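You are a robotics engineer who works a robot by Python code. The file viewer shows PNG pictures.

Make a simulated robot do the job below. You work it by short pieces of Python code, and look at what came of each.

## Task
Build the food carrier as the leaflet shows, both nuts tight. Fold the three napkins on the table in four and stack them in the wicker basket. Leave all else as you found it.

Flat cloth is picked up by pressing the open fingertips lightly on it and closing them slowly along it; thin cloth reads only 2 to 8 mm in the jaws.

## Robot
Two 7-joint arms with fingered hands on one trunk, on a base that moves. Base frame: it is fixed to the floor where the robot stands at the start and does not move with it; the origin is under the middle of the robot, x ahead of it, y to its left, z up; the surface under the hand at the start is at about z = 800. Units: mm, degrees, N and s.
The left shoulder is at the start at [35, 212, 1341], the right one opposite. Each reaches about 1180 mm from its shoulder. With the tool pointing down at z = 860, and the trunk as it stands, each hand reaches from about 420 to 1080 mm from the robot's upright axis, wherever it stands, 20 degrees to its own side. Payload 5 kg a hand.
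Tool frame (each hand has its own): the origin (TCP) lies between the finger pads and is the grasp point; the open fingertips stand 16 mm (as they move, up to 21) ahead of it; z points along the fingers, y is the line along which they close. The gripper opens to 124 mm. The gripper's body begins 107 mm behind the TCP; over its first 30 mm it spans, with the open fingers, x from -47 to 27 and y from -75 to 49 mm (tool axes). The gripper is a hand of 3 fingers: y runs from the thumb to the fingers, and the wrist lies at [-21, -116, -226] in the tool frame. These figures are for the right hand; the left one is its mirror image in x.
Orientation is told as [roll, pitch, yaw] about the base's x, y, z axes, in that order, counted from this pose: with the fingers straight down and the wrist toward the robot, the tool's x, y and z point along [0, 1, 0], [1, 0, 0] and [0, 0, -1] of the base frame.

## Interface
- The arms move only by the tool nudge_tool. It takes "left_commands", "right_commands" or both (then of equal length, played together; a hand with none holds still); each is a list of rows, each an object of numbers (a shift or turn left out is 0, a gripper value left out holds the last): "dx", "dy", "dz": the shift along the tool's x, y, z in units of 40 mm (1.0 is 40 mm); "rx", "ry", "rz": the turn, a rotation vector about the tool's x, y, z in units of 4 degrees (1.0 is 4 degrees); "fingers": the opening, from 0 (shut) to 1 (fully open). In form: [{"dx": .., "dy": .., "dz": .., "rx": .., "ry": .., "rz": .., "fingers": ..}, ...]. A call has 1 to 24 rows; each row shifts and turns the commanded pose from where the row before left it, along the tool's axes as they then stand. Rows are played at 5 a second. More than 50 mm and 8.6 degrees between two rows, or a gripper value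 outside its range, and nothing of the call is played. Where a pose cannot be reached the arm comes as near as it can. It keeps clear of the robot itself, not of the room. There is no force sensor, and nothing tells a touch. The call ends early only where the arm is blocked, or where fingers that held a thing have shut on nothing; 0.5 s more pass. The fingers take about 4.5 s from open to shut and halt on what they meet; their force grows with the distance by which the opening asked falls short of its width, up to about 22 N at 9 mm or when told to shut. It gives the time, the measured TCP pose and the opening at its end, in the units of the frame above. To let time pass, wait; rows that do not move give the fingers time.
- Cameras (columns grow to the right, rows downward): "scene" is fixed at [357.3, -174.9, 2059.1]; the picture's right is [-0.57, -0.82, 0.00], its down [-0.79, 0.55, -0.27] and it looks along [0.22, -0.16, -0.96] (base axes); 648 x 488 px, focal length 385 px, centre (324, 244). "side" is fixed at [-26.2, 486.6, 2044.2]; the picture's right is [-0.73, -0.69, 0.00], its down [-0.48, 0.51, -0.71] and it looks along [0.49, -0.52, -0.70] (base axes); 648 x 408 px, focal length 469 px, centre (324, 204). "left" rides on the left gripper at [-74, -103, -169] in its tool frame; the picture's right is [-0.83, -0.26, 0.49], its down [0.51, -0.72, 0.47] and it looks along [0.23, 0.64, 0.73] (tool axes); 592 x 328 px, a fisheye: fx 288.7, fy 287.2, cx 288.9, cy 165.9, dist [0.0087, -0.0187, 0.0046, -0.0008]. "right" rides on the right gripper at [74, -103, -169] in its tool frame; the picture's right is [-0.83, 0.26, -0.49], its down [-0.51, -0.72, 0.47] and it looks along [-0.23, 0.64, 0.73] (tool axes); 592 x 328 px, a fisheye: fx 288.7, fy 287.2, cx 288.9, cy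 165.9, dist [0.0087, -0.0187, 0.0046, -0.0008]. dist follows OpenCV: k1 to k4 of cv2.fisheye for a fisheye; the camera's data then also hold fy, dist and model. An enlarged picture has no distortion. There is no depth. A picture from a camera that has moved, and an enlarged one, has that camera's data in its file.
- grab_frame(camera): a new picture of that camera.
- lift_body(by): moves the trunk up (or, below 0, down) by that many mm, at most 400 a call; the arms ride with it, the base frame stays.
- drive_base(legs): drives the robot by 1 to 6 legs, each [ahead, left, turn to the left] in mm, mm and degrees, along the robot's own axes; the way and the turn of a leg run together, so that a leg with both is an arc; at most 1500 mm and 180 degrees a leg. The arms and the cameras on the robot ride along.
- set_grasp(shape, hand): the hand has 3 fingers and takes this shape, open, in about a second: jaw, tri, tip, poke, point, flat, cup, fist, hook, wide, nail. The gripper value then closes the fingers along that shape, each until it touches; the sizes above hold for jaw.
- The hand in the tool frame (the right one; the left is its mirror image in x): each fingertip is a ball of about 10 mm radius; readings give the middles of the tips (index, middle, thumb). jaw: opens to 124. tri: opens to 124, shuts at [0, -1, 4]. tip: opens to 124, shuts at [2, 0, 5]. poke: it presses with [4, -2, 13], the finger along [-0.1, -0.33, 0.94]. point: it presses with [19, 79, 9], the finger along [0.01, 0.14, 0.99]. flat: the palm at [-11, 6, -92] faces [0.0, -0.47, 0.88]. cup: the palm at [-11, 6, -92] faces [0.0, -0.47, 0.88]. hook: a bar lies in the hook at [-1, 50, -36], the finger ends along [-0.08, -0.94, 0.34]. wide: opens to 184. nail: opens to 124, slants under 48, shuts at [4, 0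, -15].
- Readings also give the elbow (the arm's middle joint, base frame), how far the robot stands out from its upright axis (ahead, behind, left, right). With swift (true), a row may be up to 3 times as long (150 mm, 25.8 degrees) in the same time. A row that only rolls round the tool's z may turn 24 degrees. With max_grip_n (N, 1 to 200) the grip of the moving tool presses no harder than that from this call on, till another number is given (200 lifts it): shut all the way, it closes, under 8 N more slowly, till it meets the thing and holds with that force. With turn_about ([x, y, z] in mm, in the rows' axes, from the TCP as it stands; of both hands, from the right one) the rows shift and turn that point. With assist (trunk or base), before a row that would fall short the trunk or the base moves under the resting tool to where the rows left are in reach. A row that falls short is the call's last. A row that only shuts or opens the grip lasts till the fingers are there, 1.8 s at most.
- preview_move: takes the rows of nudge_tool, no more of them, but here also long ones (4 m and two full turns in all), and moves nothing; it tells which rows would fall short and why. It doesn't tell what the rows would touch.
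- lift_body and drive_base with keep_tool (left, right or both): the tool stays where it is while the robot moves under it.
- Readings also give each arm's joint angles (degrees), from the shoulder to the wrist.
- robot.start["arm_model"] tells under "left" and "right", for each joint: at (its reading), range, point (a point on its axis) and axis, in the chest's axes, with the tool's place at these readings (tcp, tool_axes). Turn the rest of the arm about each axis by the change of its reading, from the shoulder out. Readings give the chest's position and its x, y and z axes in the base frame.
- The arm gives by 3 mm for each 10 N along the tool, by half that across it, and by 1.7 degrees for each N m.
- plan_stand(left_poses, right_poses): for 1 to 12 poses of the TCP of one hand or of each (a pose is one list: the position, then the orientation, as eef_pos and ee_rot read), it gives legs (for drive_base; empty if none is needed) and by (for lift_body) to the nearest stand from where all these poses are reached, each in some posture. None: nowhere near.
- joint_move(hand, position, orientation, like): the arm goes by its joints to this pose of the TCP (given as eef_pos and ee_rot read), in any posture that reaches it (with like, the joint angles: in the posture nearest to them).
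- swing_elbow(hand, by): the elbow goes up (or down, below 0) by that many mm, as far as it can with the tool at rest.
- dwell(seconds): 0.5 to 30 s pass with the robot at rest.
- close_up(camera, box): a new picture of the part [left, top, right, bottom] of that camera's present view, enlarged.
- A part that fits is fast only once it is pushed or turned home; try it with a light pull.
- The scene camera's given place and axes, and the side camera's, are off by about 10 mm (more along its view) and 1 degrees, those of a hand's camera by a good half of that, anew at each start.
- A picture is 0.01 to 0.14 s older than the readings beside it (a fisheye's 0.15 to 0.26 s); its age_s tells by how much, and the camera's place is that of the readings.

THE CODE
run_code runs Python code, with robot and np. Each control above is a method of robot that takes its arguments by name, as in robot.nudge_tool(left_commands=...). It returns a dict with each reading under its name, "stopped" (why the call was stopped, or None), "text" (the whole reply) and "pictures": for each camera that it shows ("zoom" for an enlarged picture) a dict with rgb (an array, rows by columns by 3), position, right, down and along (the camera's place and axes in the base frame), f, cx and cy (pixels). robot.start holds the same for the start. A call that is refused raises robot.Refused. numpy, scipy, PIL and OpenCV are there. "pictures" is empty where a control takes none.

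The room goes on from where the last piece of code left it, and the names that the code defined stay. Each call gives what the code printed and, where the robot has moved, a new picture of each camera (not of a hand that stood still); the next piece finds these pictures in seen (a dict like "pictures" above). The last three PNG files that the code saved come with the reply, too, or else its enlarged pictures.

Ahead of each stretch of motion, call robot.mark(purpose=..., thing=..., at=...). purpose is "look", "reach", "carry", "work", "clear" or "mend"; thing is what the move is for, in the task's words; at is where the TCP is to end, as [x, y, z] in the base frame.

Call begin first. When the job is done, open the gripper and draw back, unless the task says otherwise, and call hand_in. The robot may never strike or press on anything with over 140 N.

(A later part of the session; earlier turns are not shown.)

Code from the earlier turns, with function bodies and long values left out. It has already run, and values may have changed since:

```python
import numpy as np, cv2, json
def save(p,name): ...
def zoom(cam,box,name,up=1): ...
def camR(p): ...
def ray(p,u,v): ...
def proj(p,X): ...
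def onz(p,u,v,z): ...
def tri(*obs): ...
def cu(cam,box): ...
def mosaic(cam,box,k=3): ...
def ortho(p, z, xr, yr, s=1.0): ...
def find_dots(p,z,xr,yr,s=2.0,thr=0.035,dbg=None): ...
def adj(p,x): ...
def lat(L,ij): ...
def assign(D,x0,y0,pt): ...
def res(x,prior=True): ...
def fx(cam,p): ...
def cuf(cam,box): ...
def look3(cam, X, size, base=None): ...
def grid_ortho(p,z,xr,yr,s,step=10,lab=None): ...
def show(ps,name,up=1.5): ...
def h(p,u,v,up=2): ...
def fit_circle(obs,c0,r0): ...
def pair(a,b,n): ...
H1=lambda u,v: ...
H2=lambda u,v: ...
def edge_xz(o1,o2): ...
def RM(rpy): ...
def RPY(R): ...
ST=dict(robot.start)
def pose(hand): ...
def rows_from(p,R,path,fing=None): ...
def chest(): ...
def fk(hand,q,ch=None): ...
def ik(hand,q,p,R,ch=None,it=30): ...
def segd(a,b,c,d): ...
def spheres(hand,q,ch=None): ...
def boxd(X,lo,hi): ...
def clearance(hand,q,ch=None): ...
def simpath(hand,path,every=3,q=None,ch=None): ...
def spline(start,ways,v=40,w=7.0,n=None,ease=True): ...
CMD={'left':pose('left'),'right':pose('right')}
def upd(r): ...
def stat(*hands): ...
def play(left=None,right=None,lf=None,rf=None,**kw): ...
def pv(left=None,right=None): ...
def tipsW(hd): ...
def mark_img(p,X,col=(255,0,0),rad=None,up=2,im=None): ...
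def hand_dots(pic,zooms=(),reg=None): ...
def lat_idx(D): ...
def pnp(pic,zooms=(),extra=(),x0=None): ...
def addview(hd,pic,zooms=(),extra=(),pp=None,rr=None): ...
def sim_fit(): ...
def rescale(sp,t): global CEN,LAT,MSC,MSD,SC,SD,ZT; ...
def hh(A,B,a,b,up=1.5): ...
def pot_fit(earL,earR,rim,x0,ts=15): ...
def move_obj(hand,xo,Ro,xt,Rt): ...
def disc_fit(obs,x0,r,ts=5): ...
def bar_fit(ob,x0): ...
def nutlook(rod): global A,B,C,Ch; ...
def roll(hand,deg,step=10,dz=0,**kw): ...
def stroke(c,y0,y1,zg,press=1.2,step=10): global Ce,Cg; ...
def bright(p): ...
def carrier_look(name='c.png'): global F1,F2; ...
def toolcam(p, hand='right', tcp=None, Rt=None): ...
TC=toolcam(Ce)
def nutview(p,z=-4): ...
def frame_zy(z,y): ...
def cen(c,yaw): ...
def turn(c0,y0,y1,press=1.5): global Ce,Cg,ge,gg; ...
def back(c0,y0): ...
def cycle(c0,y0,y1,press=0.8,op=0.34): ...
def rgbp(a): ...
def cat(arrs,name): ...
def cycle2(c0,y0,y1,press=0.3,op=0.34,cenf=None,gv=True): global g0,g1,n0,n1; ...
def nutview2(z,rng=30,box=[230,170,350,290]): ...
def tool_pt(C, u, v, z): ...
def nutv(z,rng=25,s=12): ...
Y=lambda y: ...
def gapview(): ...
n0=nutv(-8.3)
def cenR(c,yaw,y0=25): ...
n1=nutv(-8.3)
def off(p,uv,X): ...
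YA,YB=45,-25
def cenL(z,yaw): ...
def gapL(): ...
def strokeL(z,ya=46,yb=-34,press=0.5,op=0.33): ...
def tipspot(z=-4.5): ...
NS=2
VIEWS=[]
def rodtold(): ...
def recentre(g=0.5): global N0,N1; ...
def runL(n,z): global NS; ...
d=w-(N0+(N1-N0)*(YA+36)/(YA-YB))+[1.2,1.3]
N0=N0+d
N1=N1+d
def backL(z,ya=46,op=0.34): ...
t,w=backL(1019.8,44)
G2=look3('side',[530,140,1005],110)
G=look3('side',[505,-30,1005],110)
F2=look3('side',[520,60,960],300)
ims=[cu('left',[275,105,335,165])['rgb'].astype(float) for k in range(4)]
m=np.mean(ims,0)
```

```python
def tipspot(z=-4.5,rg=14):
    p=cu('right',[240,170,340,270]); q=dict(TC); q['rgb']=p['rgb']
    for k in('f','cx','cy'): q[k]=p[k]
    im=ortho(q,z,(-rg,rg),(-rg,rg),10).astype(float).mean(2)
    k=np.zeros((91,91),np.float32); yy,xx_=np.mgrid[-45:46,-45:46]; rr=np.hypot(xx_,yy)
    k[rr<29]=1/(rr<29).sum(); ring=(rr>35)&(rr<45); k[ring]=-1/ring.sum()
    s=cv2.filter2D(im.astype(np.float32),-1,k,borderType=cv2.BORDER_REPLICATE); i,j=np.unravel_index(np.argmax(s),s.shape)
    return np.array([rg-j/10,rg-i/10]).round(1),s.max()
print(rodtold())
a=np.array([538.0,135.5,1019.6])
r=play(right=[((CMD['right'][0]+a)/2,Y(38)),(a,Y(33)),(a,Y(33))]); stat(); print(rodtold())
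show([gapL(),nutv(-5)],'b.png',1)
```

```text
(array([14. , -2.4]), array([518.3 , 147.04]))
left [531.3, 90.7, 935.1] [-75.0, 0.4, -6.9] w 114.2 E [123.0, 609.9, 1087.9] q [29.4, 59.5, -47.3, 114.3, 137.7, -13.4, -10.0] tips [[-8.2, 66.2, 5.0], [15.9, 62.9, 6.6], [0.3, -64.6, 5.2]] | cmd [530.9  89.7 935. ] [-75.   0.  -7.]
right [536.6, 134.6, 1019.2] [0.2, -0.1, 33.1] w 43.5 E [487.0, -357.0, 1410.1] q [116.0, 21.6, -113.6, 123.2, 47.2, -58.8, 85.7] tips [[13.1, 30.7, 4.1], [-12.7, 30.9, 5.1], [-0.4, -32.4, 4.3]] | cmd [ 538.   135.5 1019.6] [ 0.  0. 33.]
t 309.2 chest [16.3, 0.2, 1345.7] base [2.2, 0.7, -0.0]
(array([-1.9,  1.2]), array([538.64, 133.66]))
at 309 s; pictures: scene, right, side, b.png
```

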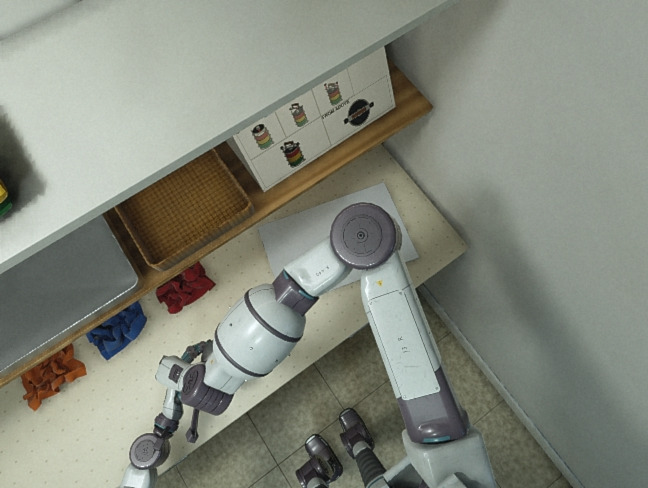

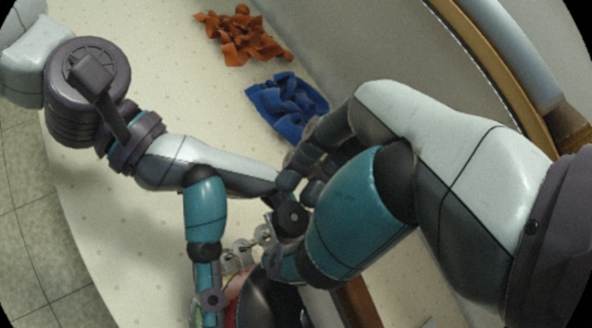

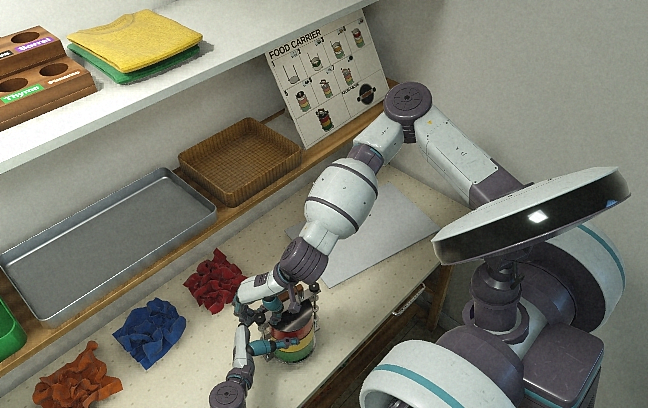

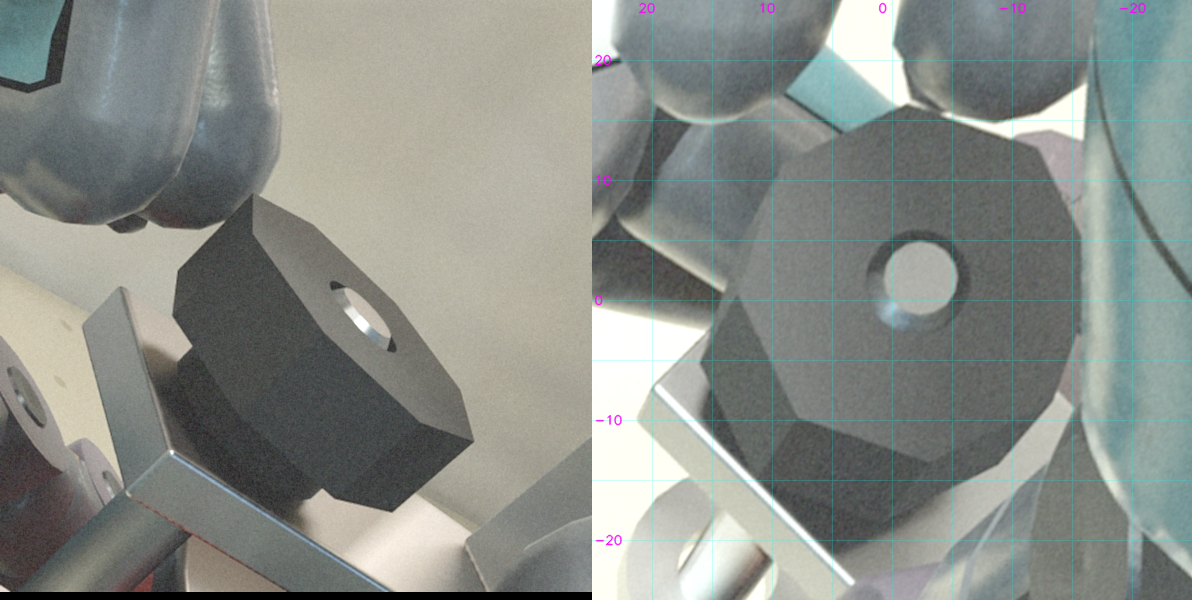

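```python
CMD['right']=pose('right')
def cenW(w,z,yaw,y0):
    n=np.array(w)+np.array([0.3,0.6])*(y0-yaw)/70
    return np.r_[n+1.5*np.array([np.cos(np.radians(yaw)),np.sin(np.radians(yaw))]),z]
def gripturn(w,z,y0,y1,press=0.3):
    global n0,n1
    a=cenW(w,z,y0,y0)
    r=play(right=[(a,Y(y0)),(a,Y(y0))],rf=[None,0.0],max_grip_n=200)
    print('grip',ST['right_eef_pos'],ST['right_ee_rot'],ST['right_width'],ST['right_fingertips'],rodtold())
    n0=nutv(-5.5,20,12)
    path=[(cenW(w,z-press,y,y0),Y(y)) for y in np.linspace(y0,y1,int(np.ceil(abs(y1-y0)/8.4))+1)[1:]]
    r=play(right=path+[path[-1]])
    print('end',ST['right_eef_pos'],ST['right_ee_rot'],ST['right_width'],ST['right_fingertips'],rodtold(),'cmd',CMD['right'][0].round(1),'L',ST['left_eef_pos'],ST['left_ee_rot'],ST['left_width'],r['stopped'])
    n1=nutv(-5.5,20,12); cat([n0,n1,gapL()],'a.png')
w=np.array([538.6,133.7])
gripturn(w,1019.0,33,-38)
```

```text
grip [540.3, 134.7, 1018.8] [-0.3, -0.2, 33.0] 20.4 [[12.8, 17.8, 4.6], [-11.9, 19.7, 5.7], [0.3, -21.5, 3.9]] (array([ 1.9, 14. ]), array([551.01, 143.92]))
end [540.4, 134.0, 1018.3] [-0.2, -0.4, -37.9] 20.1 [[12.8, 17.8, 4.6], [-13.7, 20.4, 4.9], [-0.4, -21.4, 3.0]] (array([-0.5, -1.4]), array([538.99, 134.47])) cmd [ 540.1  133.4 1018.7] L [531.0, 90.2, 934.6] [-75.1, 0.3, -6.7] 112.2 None
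at 314 s; pictures: scene, right, side, a.png
```

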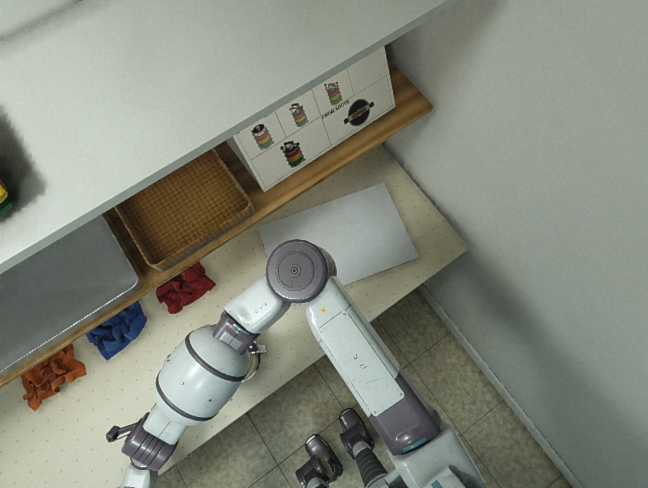

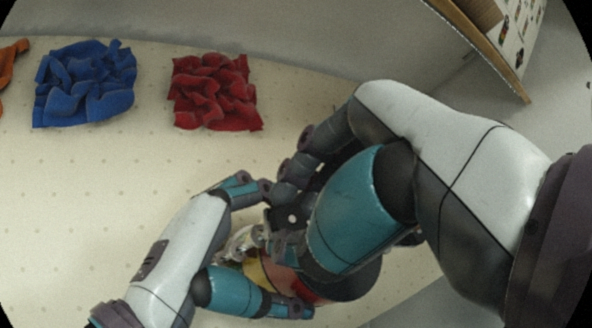

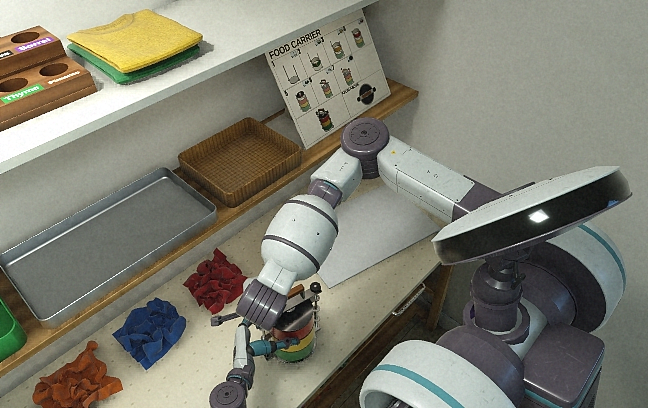

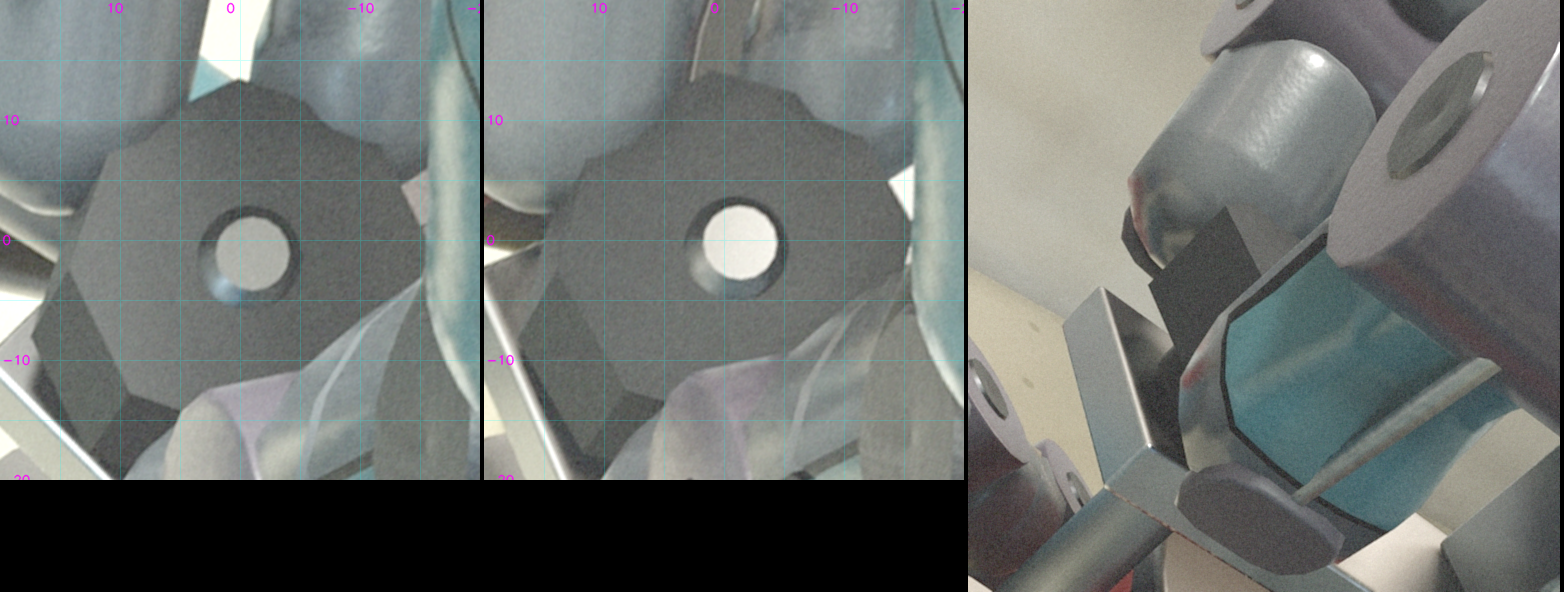

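```python
def strokeW(w,z,y0,y1,op=0.33,press=0.3):
    global n0,n1
    p,R=CMD['right']; yc=RPY(R)[2]
    m=cenW(w,z,0,y0)
    path=[(p,R),(m,Y(yc+8))]; f=[op,None]
    for y in np.linspace(yc+8,y0-8,4)[1:]: path.append((m,Y(y))); f.append(None)
    a=cenW(w,z,y0,y0); path+=[(a,Y(y0)),(a,Y(y0))]; f+=[None,0.0]
    r=play(right=path,rf=f,max_grip_n=200)
    print('grip',ST['right_eef_pos'],ST['right_ee_rot'],ST['right_width'],ST['right_fingertips'])
    n0=nutv(-5.5,20,12); g0=gapL()
    tp=ST['right_fingertips']
    if abs(tp[0][1]-tp[1][1])>7 or ST['right_width']<16: print('off centre'); cat([n0,g0],'a.png'); return
    path=[(cenW(w,z-press,y,y0),Y(y)) for y in np.linspace(y0,y1,int(np.ceil(abs(y1-y0)/8.4))+1)[1:]]
    r=play(right=path+[path[-1]])
    print('end',ST['right_eef_pos'],ST['right_ee_rot'],ST['right_width'],ST['right_fingertips'],rodtold(),'cmd',CMD['right'][0].round(1),'L',ST['left_eef_pos'],ST['left_ee_rot'],ST['left_width'],r['stopped'])
    n1=nutv(-5.5,20,12); cat([n0,n1,g0],'a.png')
strokeW(w,1019.0,33,-38)
```

```text
grip [538.8, 134.6, 1019.3] [-0.3, 0.2, 32.8] 20.7 [[12.8, 14.9, 4.9], [-12.3, 21.6, 4.0], [-0.4, -21.4, 3.0]]
end [542.2, 135.2, 1020.6] [0.1, -0.5, -37.8] 16.7 [[12.8, 9.8, 3.6], [-12.1, 23.5, 4.0], [0.2, -15.5, 2.8]] (array([-8.2,  2.8]), array([539.39, 127.  ])) cmd [ 540.1  133.4 1018.7] L [530.5, 90.3, 935.1] [-75.1, 0.2, -7.0] 110.5 None
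at 321 s; pictures: scene, right, side, a.png
```

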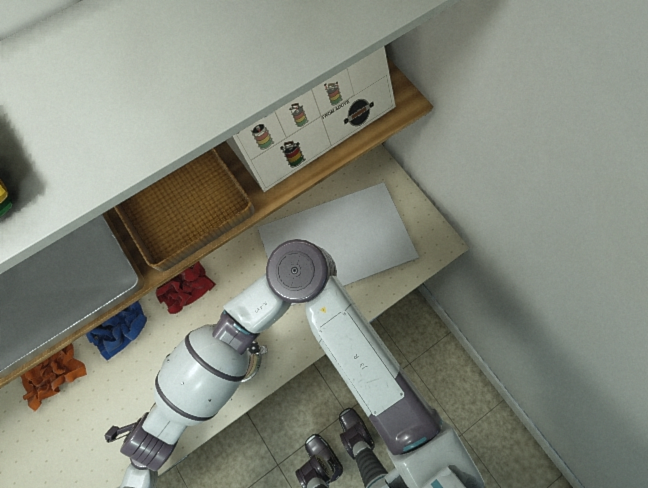

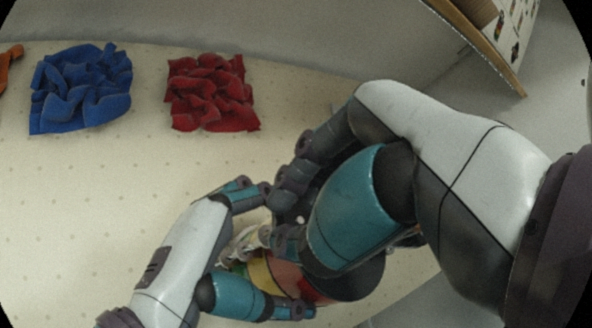

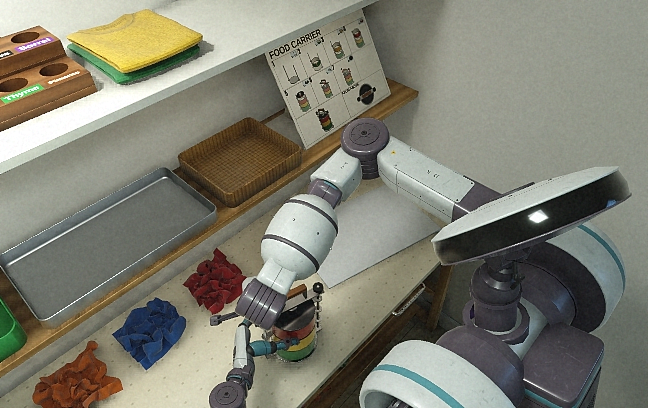

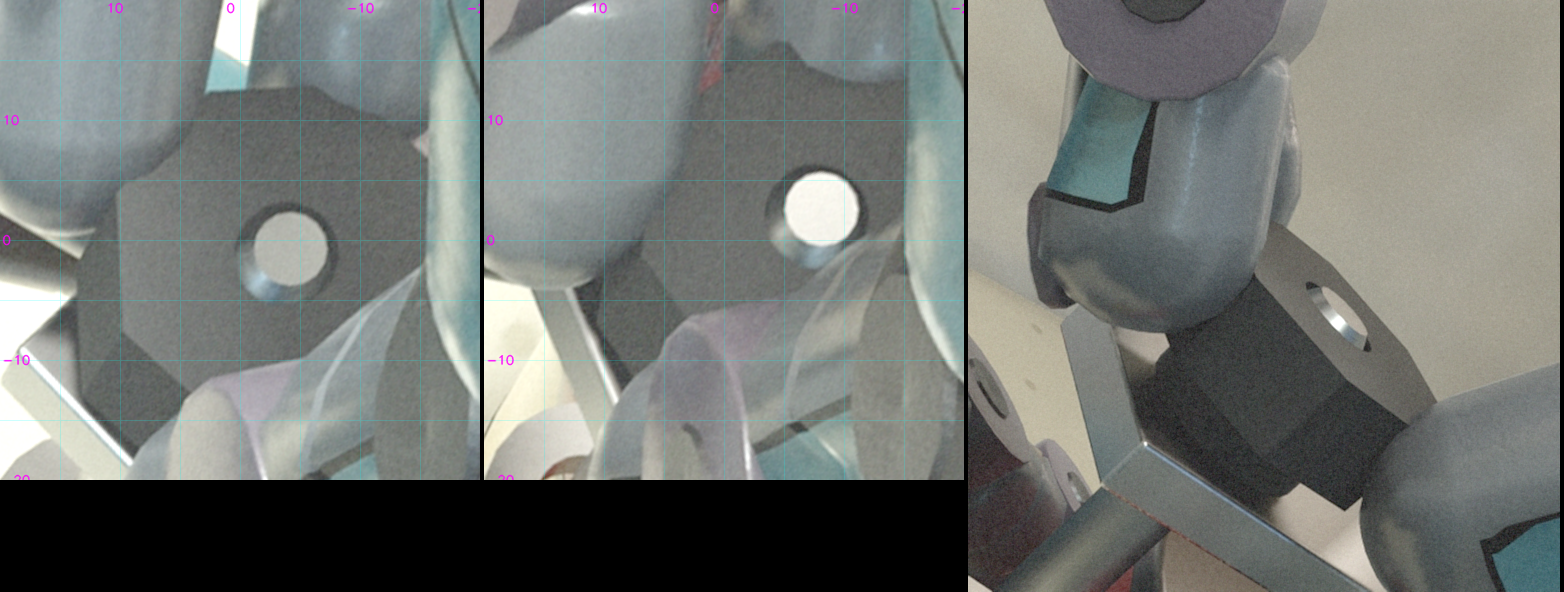

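```python
robot.mark(purpose='mend',thing='food carrier (steady it)',at=[527,70,935])
p,R=CMD['right']; p2=np.array([540.5,128.5,1021.])
r=play(left=[CMD['left']]*3,lf=[0.8],right=[(p,R),(p2,Y(-30)),(p2,Y(-30))],rf=[0.34]); stat()
print(rodtold())
G=look3('side',[505,-36,1005],110); A1=look3('scene',[505,-36,1005],110)
show([A1,G],'a.png',1.5); cat([nutv(-6),gapL()],'b.png')
```

```text
left [531.1, 90.1, 934.8] [-75.1, 0.0, -7.0] w 146.9 E [121.9, 609.1, 1085.9] q [29.0, 59.1, -46.9, 114.1, 137.8, -13.8, -10.5] tips [[-8.3, 82.3, -2.9], [16.4, 83.6, -2.6], [0.8, -83.9, -4.5]] | cmd [530.9  89.7 935. ] [-75.   0.  -7.]
right [540.0, 129.3, 1021.4] [-0.3, -0.4, -30.0] w 42.8 E [513.1, -248.9, 1364.1] q [109.3, 8.6, -105.5, 115.0, 61.9, -102.6, 136.7] tips [[12.1, 31.6, 4.6], [-12.4, 31.5, 5.1], [0.6, -31.9, 4.6]] | cmd [ 540.5  128.5 1021. ] [  0.   0. -30.]
t 323.7 chest [16.1, 0.9, 1346.3] base [2.2, 0.7, -0.0]
(array([ 3. , -1.7]), array([540.03, 132.75]))
at 324 s; pictures: scene, right, left, side, a.png, b.png
```

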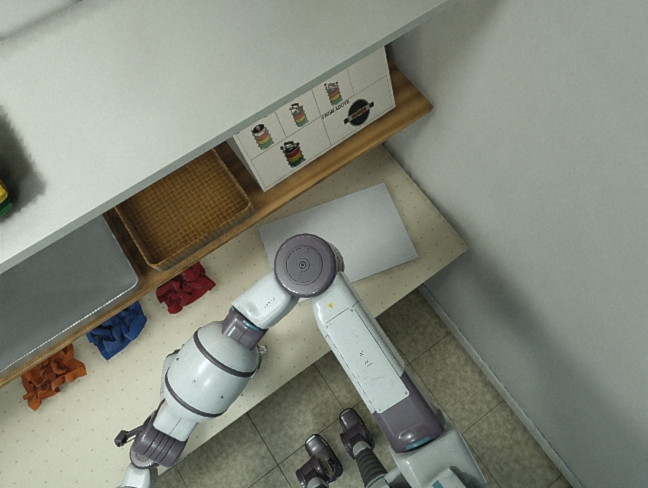

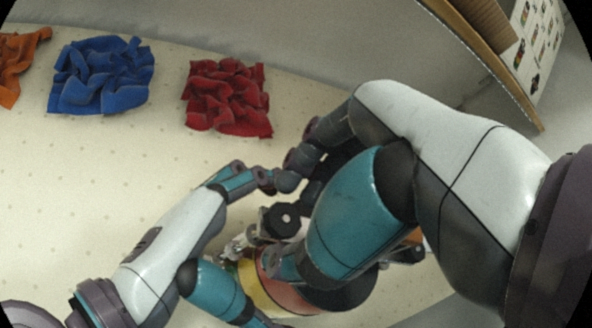

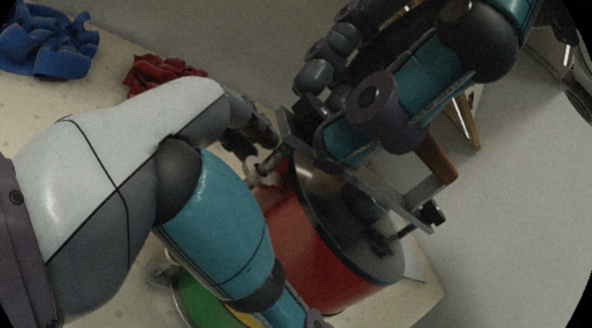

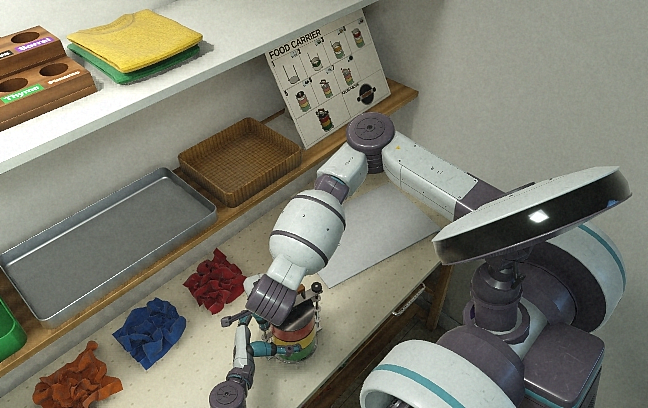

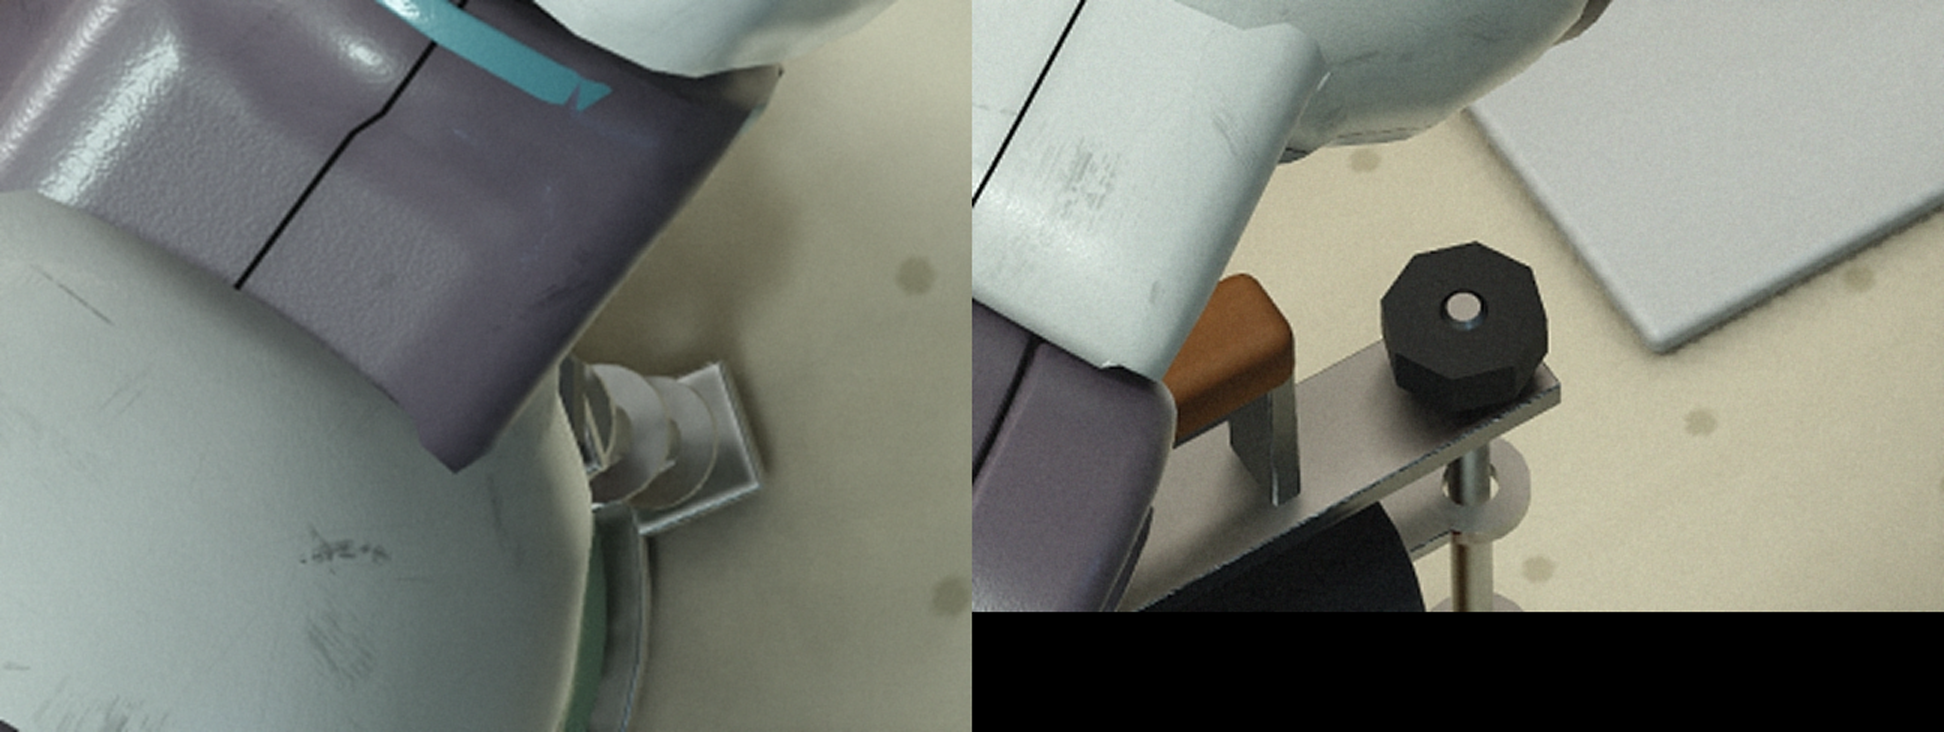

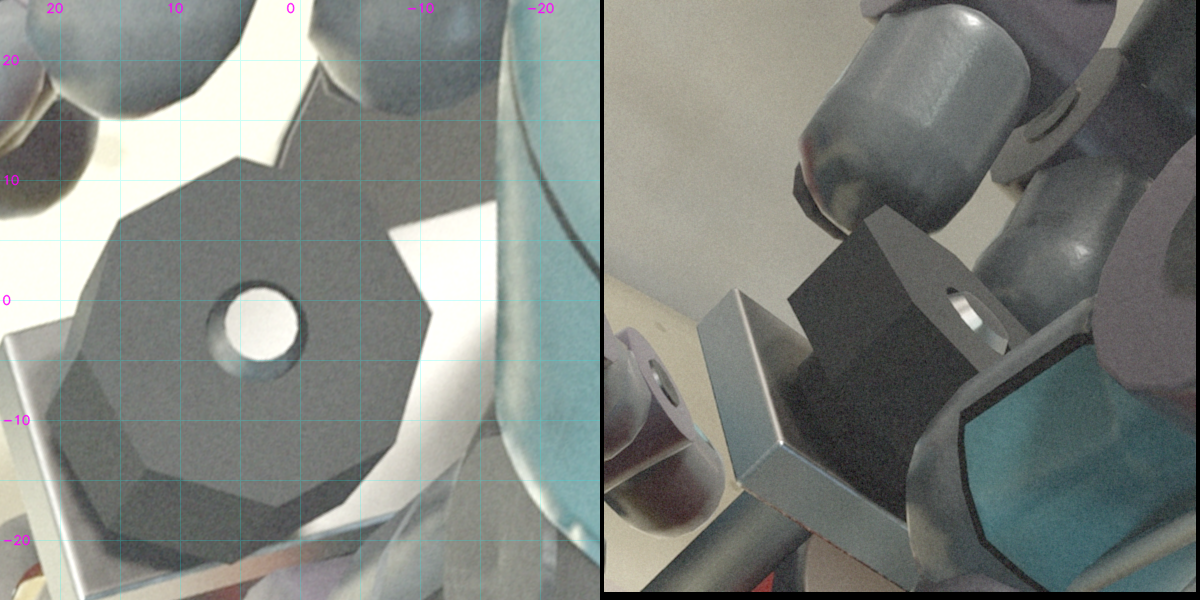

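```python
tR3=onz(G,327.3,204.7,1013); print(tR3)
tL3=np.array([540.2,133.2]); cc=(tR3[:2]+tL3)/2; psc=np.degrees(np.arctan2(-(tL3-tR3[:2])[0],(tL3-tR3[:2])[1])); print(cc,psc)
psi=psc-2
pL=np.r_[cc+15*np.array([-np.sin(np.radians(psi)),np.cos(np.radians(psi))])+[2,4],935]; RL=RM([-75,0,psi]); print(pL)
lp=spline(CMD['left'],[(pL,RL)],v=8,w=4,n=5)
w=np.array([539.8,132.4]); m=cenW(w,1020,0,30)
rp=[(m,Y(-22)),(m,Y(0)),(m,Y(22)),(cenW(w,1019,30,30),Y(30))]
if pv(left=lp,right=rp):
    r=play(left=lp,right=rp)
    r=play(left=[CMD['left']],lf=[0.0],max_grip_n=15); stat()
    F2=look3('side',[520,60,960],300)
    cat([nutv(-5.5),gapL()],'b.png'); show([F2],'a.png',1.4)
```

```text
[ 500.3   -32.43 1013.  ]
[520.25  50.38] -13.544285185347551
[526.27  68.83 935.  ]
every row is in reach
left fingertips at the last pose, as now bent (base frame): [[606.0, 47.0, 943.0], [608.0, 52.0, 920.0], [447.0, 95.0, 936.0]]
right fingertips at the last pose, as now bent (base frame): [[562.0, 160.0, 1014.0], [574.0, 139.0, 1014.0], [513.0, 118.0, 1015.0]]
left [527.1, 69.9, 935.0] [-75.0, -0.1, -15.4] w 120.0 E [149.0, 597.2, 1079.0] q [34.3, 56.8, -50.2, 110.7, 136.0, -22.4, -9.4] tips [[-8.9, 72.8, 2.6], [16.4, 70.0, 5.2], [-0.1, -68.6, 2.7]] | cmd [526.3  68.8 935. ] [-75.    0.  -15.5]
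right [540.9, 133.4, 1019.6] [-0.5, -0.1, 30.0] w 42.8 E [489.0, -353.9, 1403.1] q [114.8, 21.2, -112.5, 122.9, 47.0, -62.3, 87.4] tips [[12.1, 31.6, 4.6], [-12.4, 31.5, 5.1], [0.6, -31.9, 4.6]] | cmd [ 541.1  133.2 1019. ] [ 0.  0. 30.]
t 327.4 chest [15.8, 0.5, 1346.6] base [2.2, 0.7, -0.0]
at 327 s; pictures: scene, right, left, side, b.png, a.png
```

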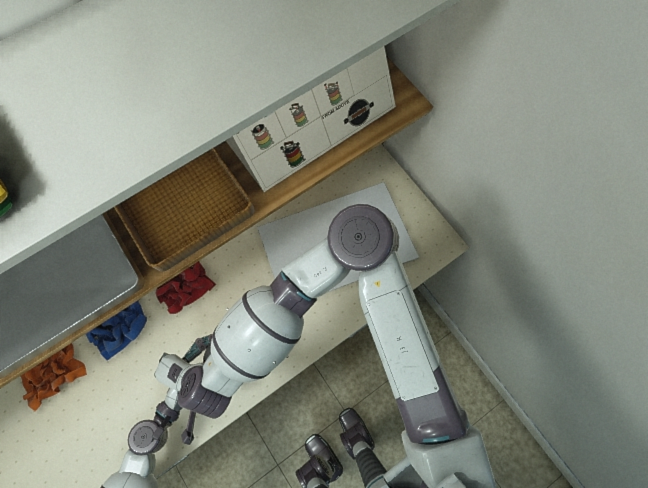

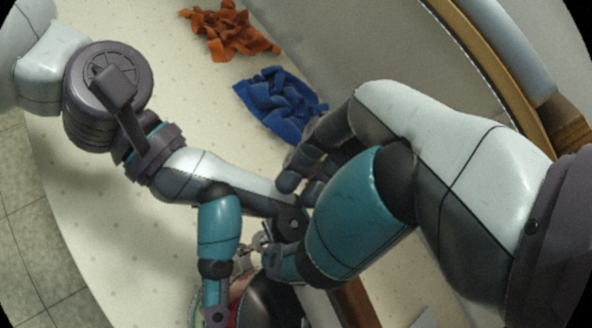

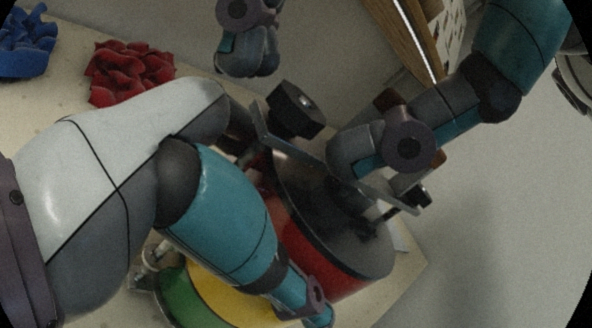

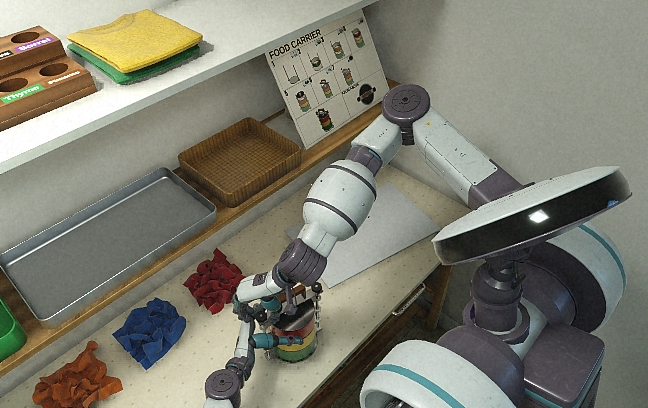

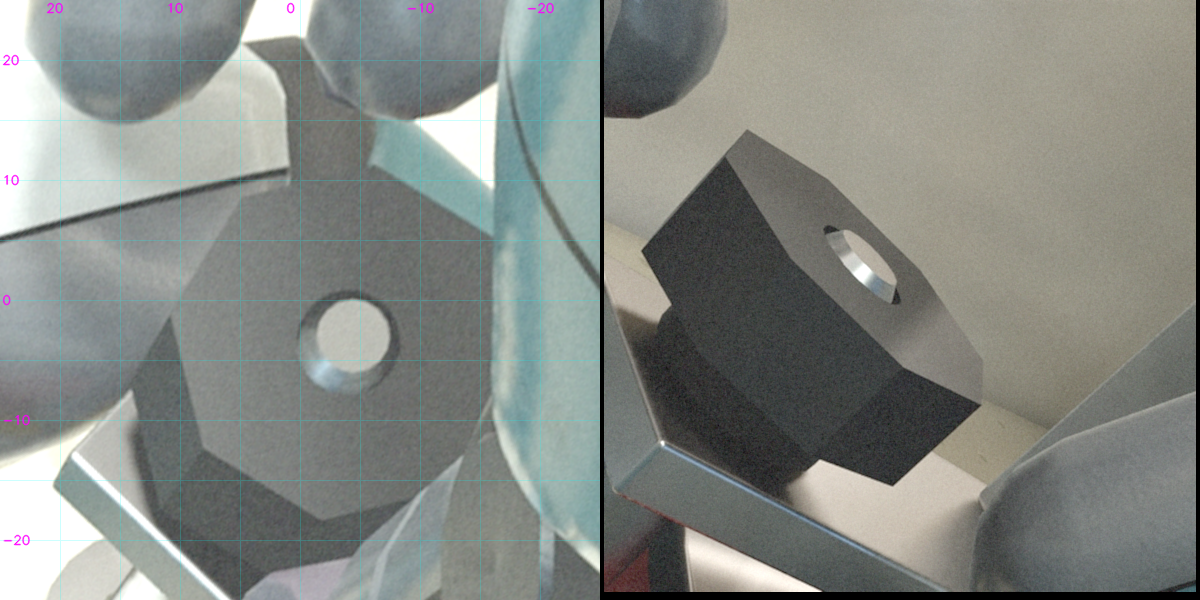

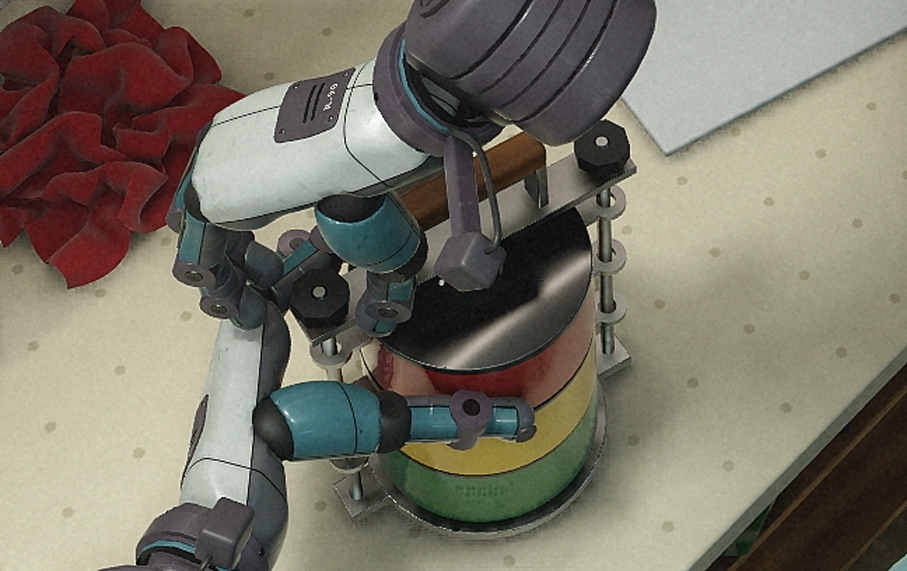

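```python
print(onz(F2,320/1.4,293/1.4,1013),onz(F2,604/1.4,142/1.4,1013))
w=np.array([539.9,128.3])
robot.mark(purpose='work',thing='nut on the left rod',at=[541,128,1018.3])
a=cenW(w,1018.4,30,30)
r=play(right=[(a,Y(30)),(a,Y(30))],rf=[None,0.0],max_grip_n=200)
print('grip',ST['right_eef_pos'],ST['right_ee_rot'],ST['right_width'],ST['right_fingertips'])
n0=nutv(-5.5,20,12); cat([n0,gapL()],'a.png')
```

```text
[ 539.15  129.46 1013.  ] [ 499.01  -33.17 1013.  ]
grip [540.7, 129.0, 1018.7] [-0.5, -0.1, 30.0] 21.1 [[11.5, 19.6, 4.1], [-12.7, 19.4, 5.4], [0.3, -20.2, 2.7]]
at 329 s; pictures: scene, right, side, a.png
```

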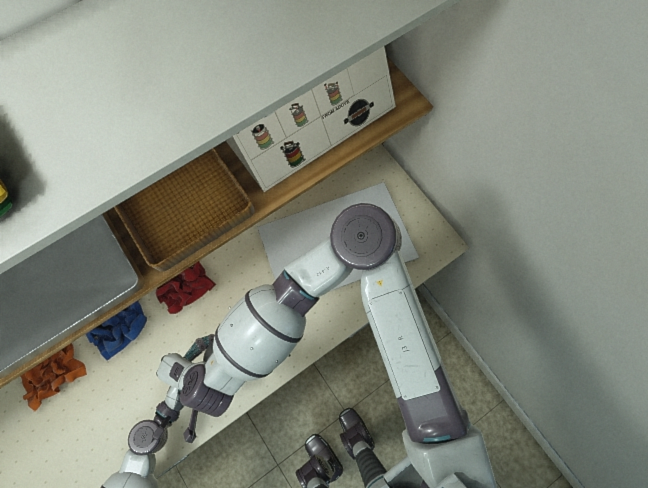

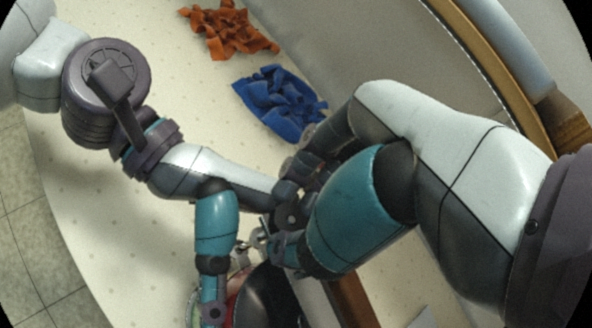

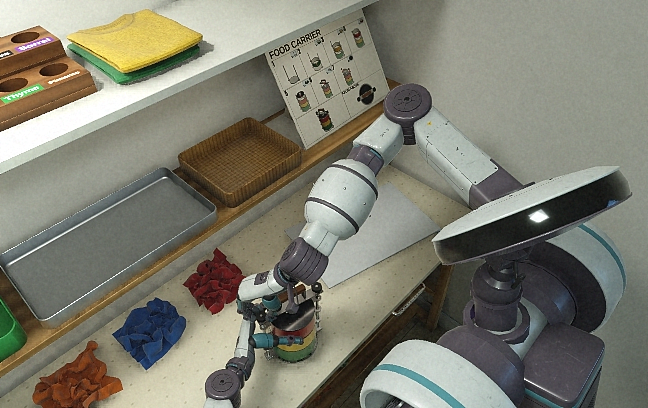

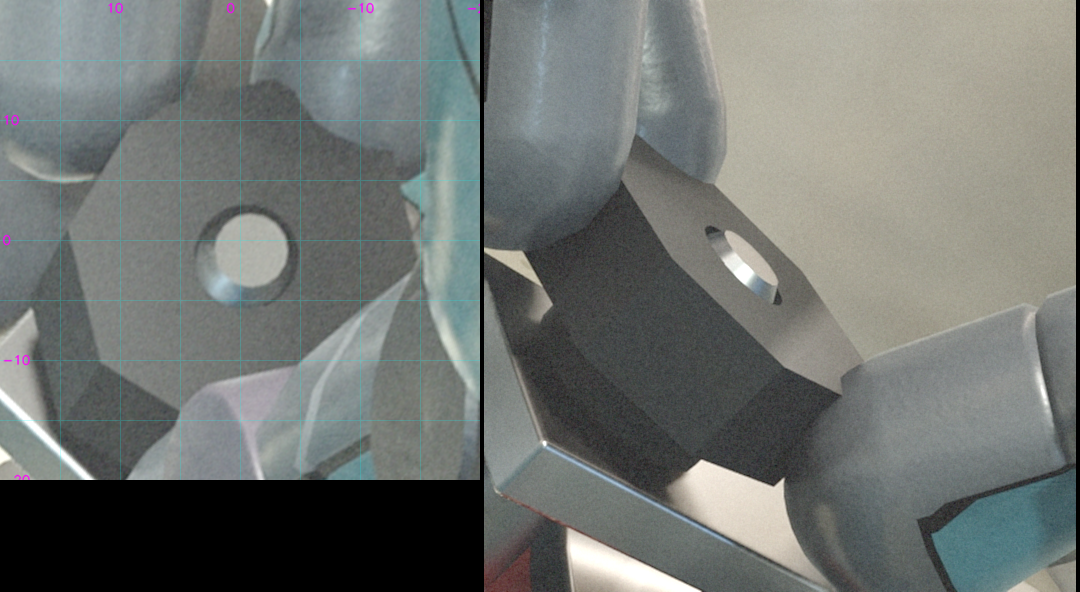

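```python
def turnW(w,z,ya,yb,y0=30):
    path=[(cenW(w,z,y,y0),Y(y)) for y in np.linspace(ya,yb,int(np.ceil(abs(yb-ya)/8.4))+1)[1:]]
    r=play(right=path+[path[-1]])
    print('end',ST['right_eef_pos'],ST['right_ee_rot'],ST['right_width'],ST['right_fingertips'],'cmd',CMD['right'][0].round(1),'L',ST['left_eef_pos'],ST['left_ee_rot'],ST['left_width'],r['stopped'])
turnW(w,1018.3,30,-10)
n1=nutv(-5.5,20,12); cat([n0,n1,gapL()],'a.png')
```

```text
end [541.2, 129.1, 1018.5] [-0.1, -0.3, -10.0] 19.7 [[12.6, 18.8, 3.8], [-12.9, 19.1, 3.9], [-2.2, -18.4, 2.8]] cmd [ 541.5  128.4 1018.3] L [526.8, 68.8, 934.7] [-75.0, -0.2, -15.8] 120.7 None
at 331 s; pictures: scene, right, side, a.png
```

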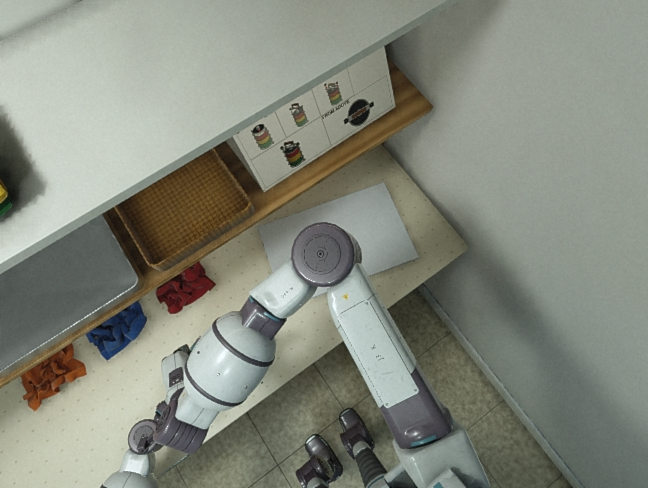

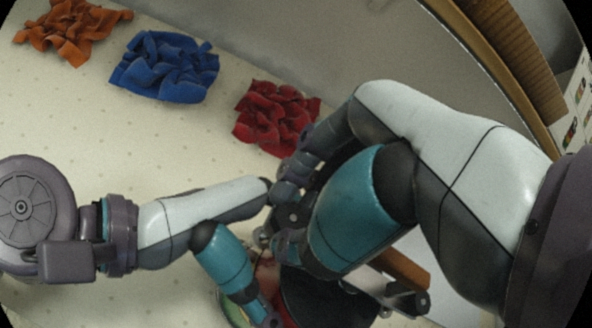

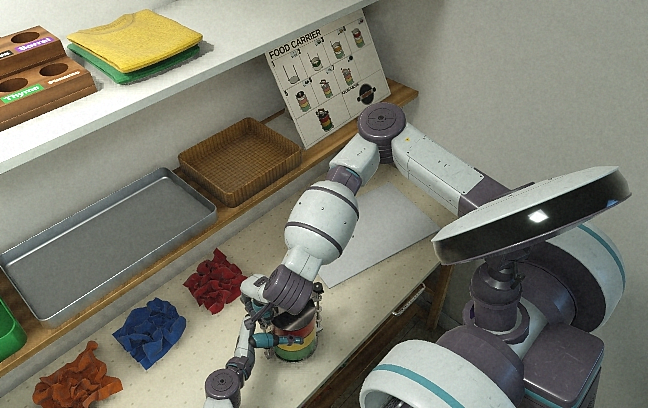

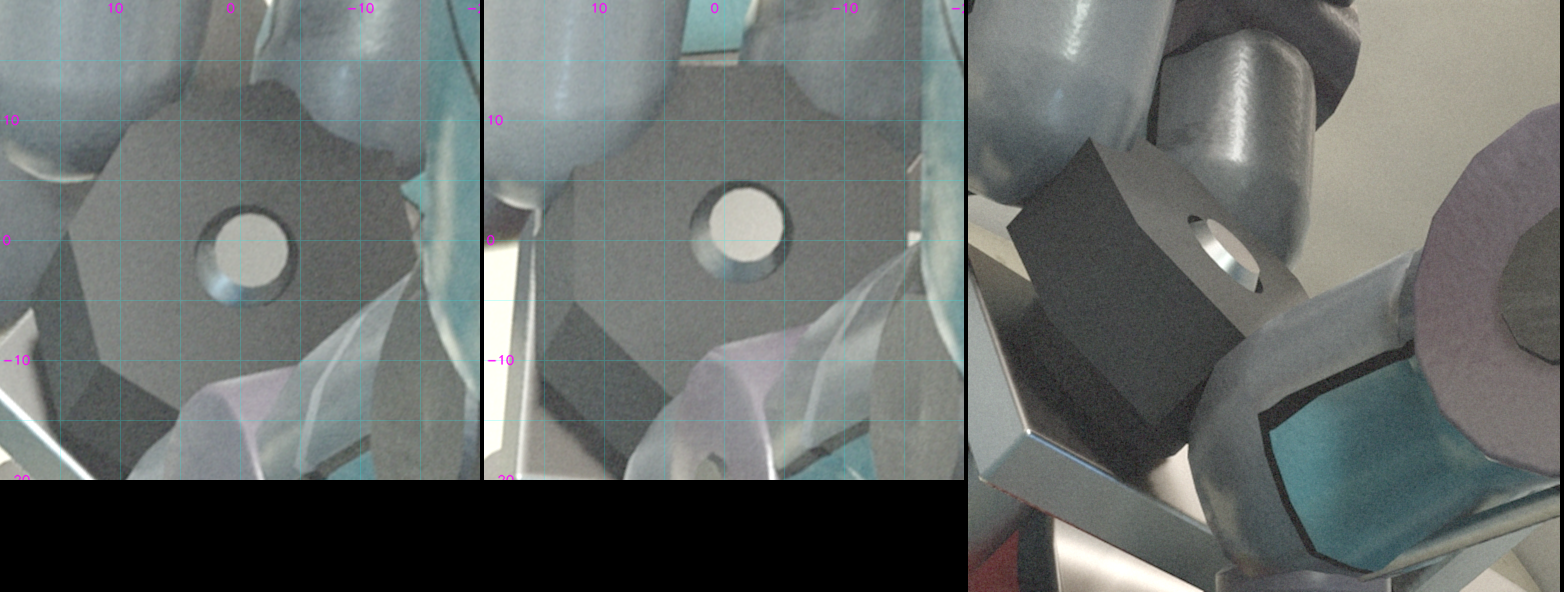

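```python
gA=gapL()
turnW(w,1018.3,-10,-34)
n2=nutv(-5.5,20,12); cat([n1,n2],'a.png'); cat([gA,gapL()],'b.png')
```

```text
end [543.2, 128.6, 1019.3] [-0.2, -0.4, -33.5] 18.4 [[12.8, 16.9, 3.9], [-12.3, 20.9, 4.7], [-5.0, -17.9, 2.8]] cmd [ 541.4  128.  1018.3] L [527.0, 68.6, 934.4] [-75.0, -0.1, -15.9] 120.4 None
at 332 s; pictures: scene, right, side, a.png, b.png
```

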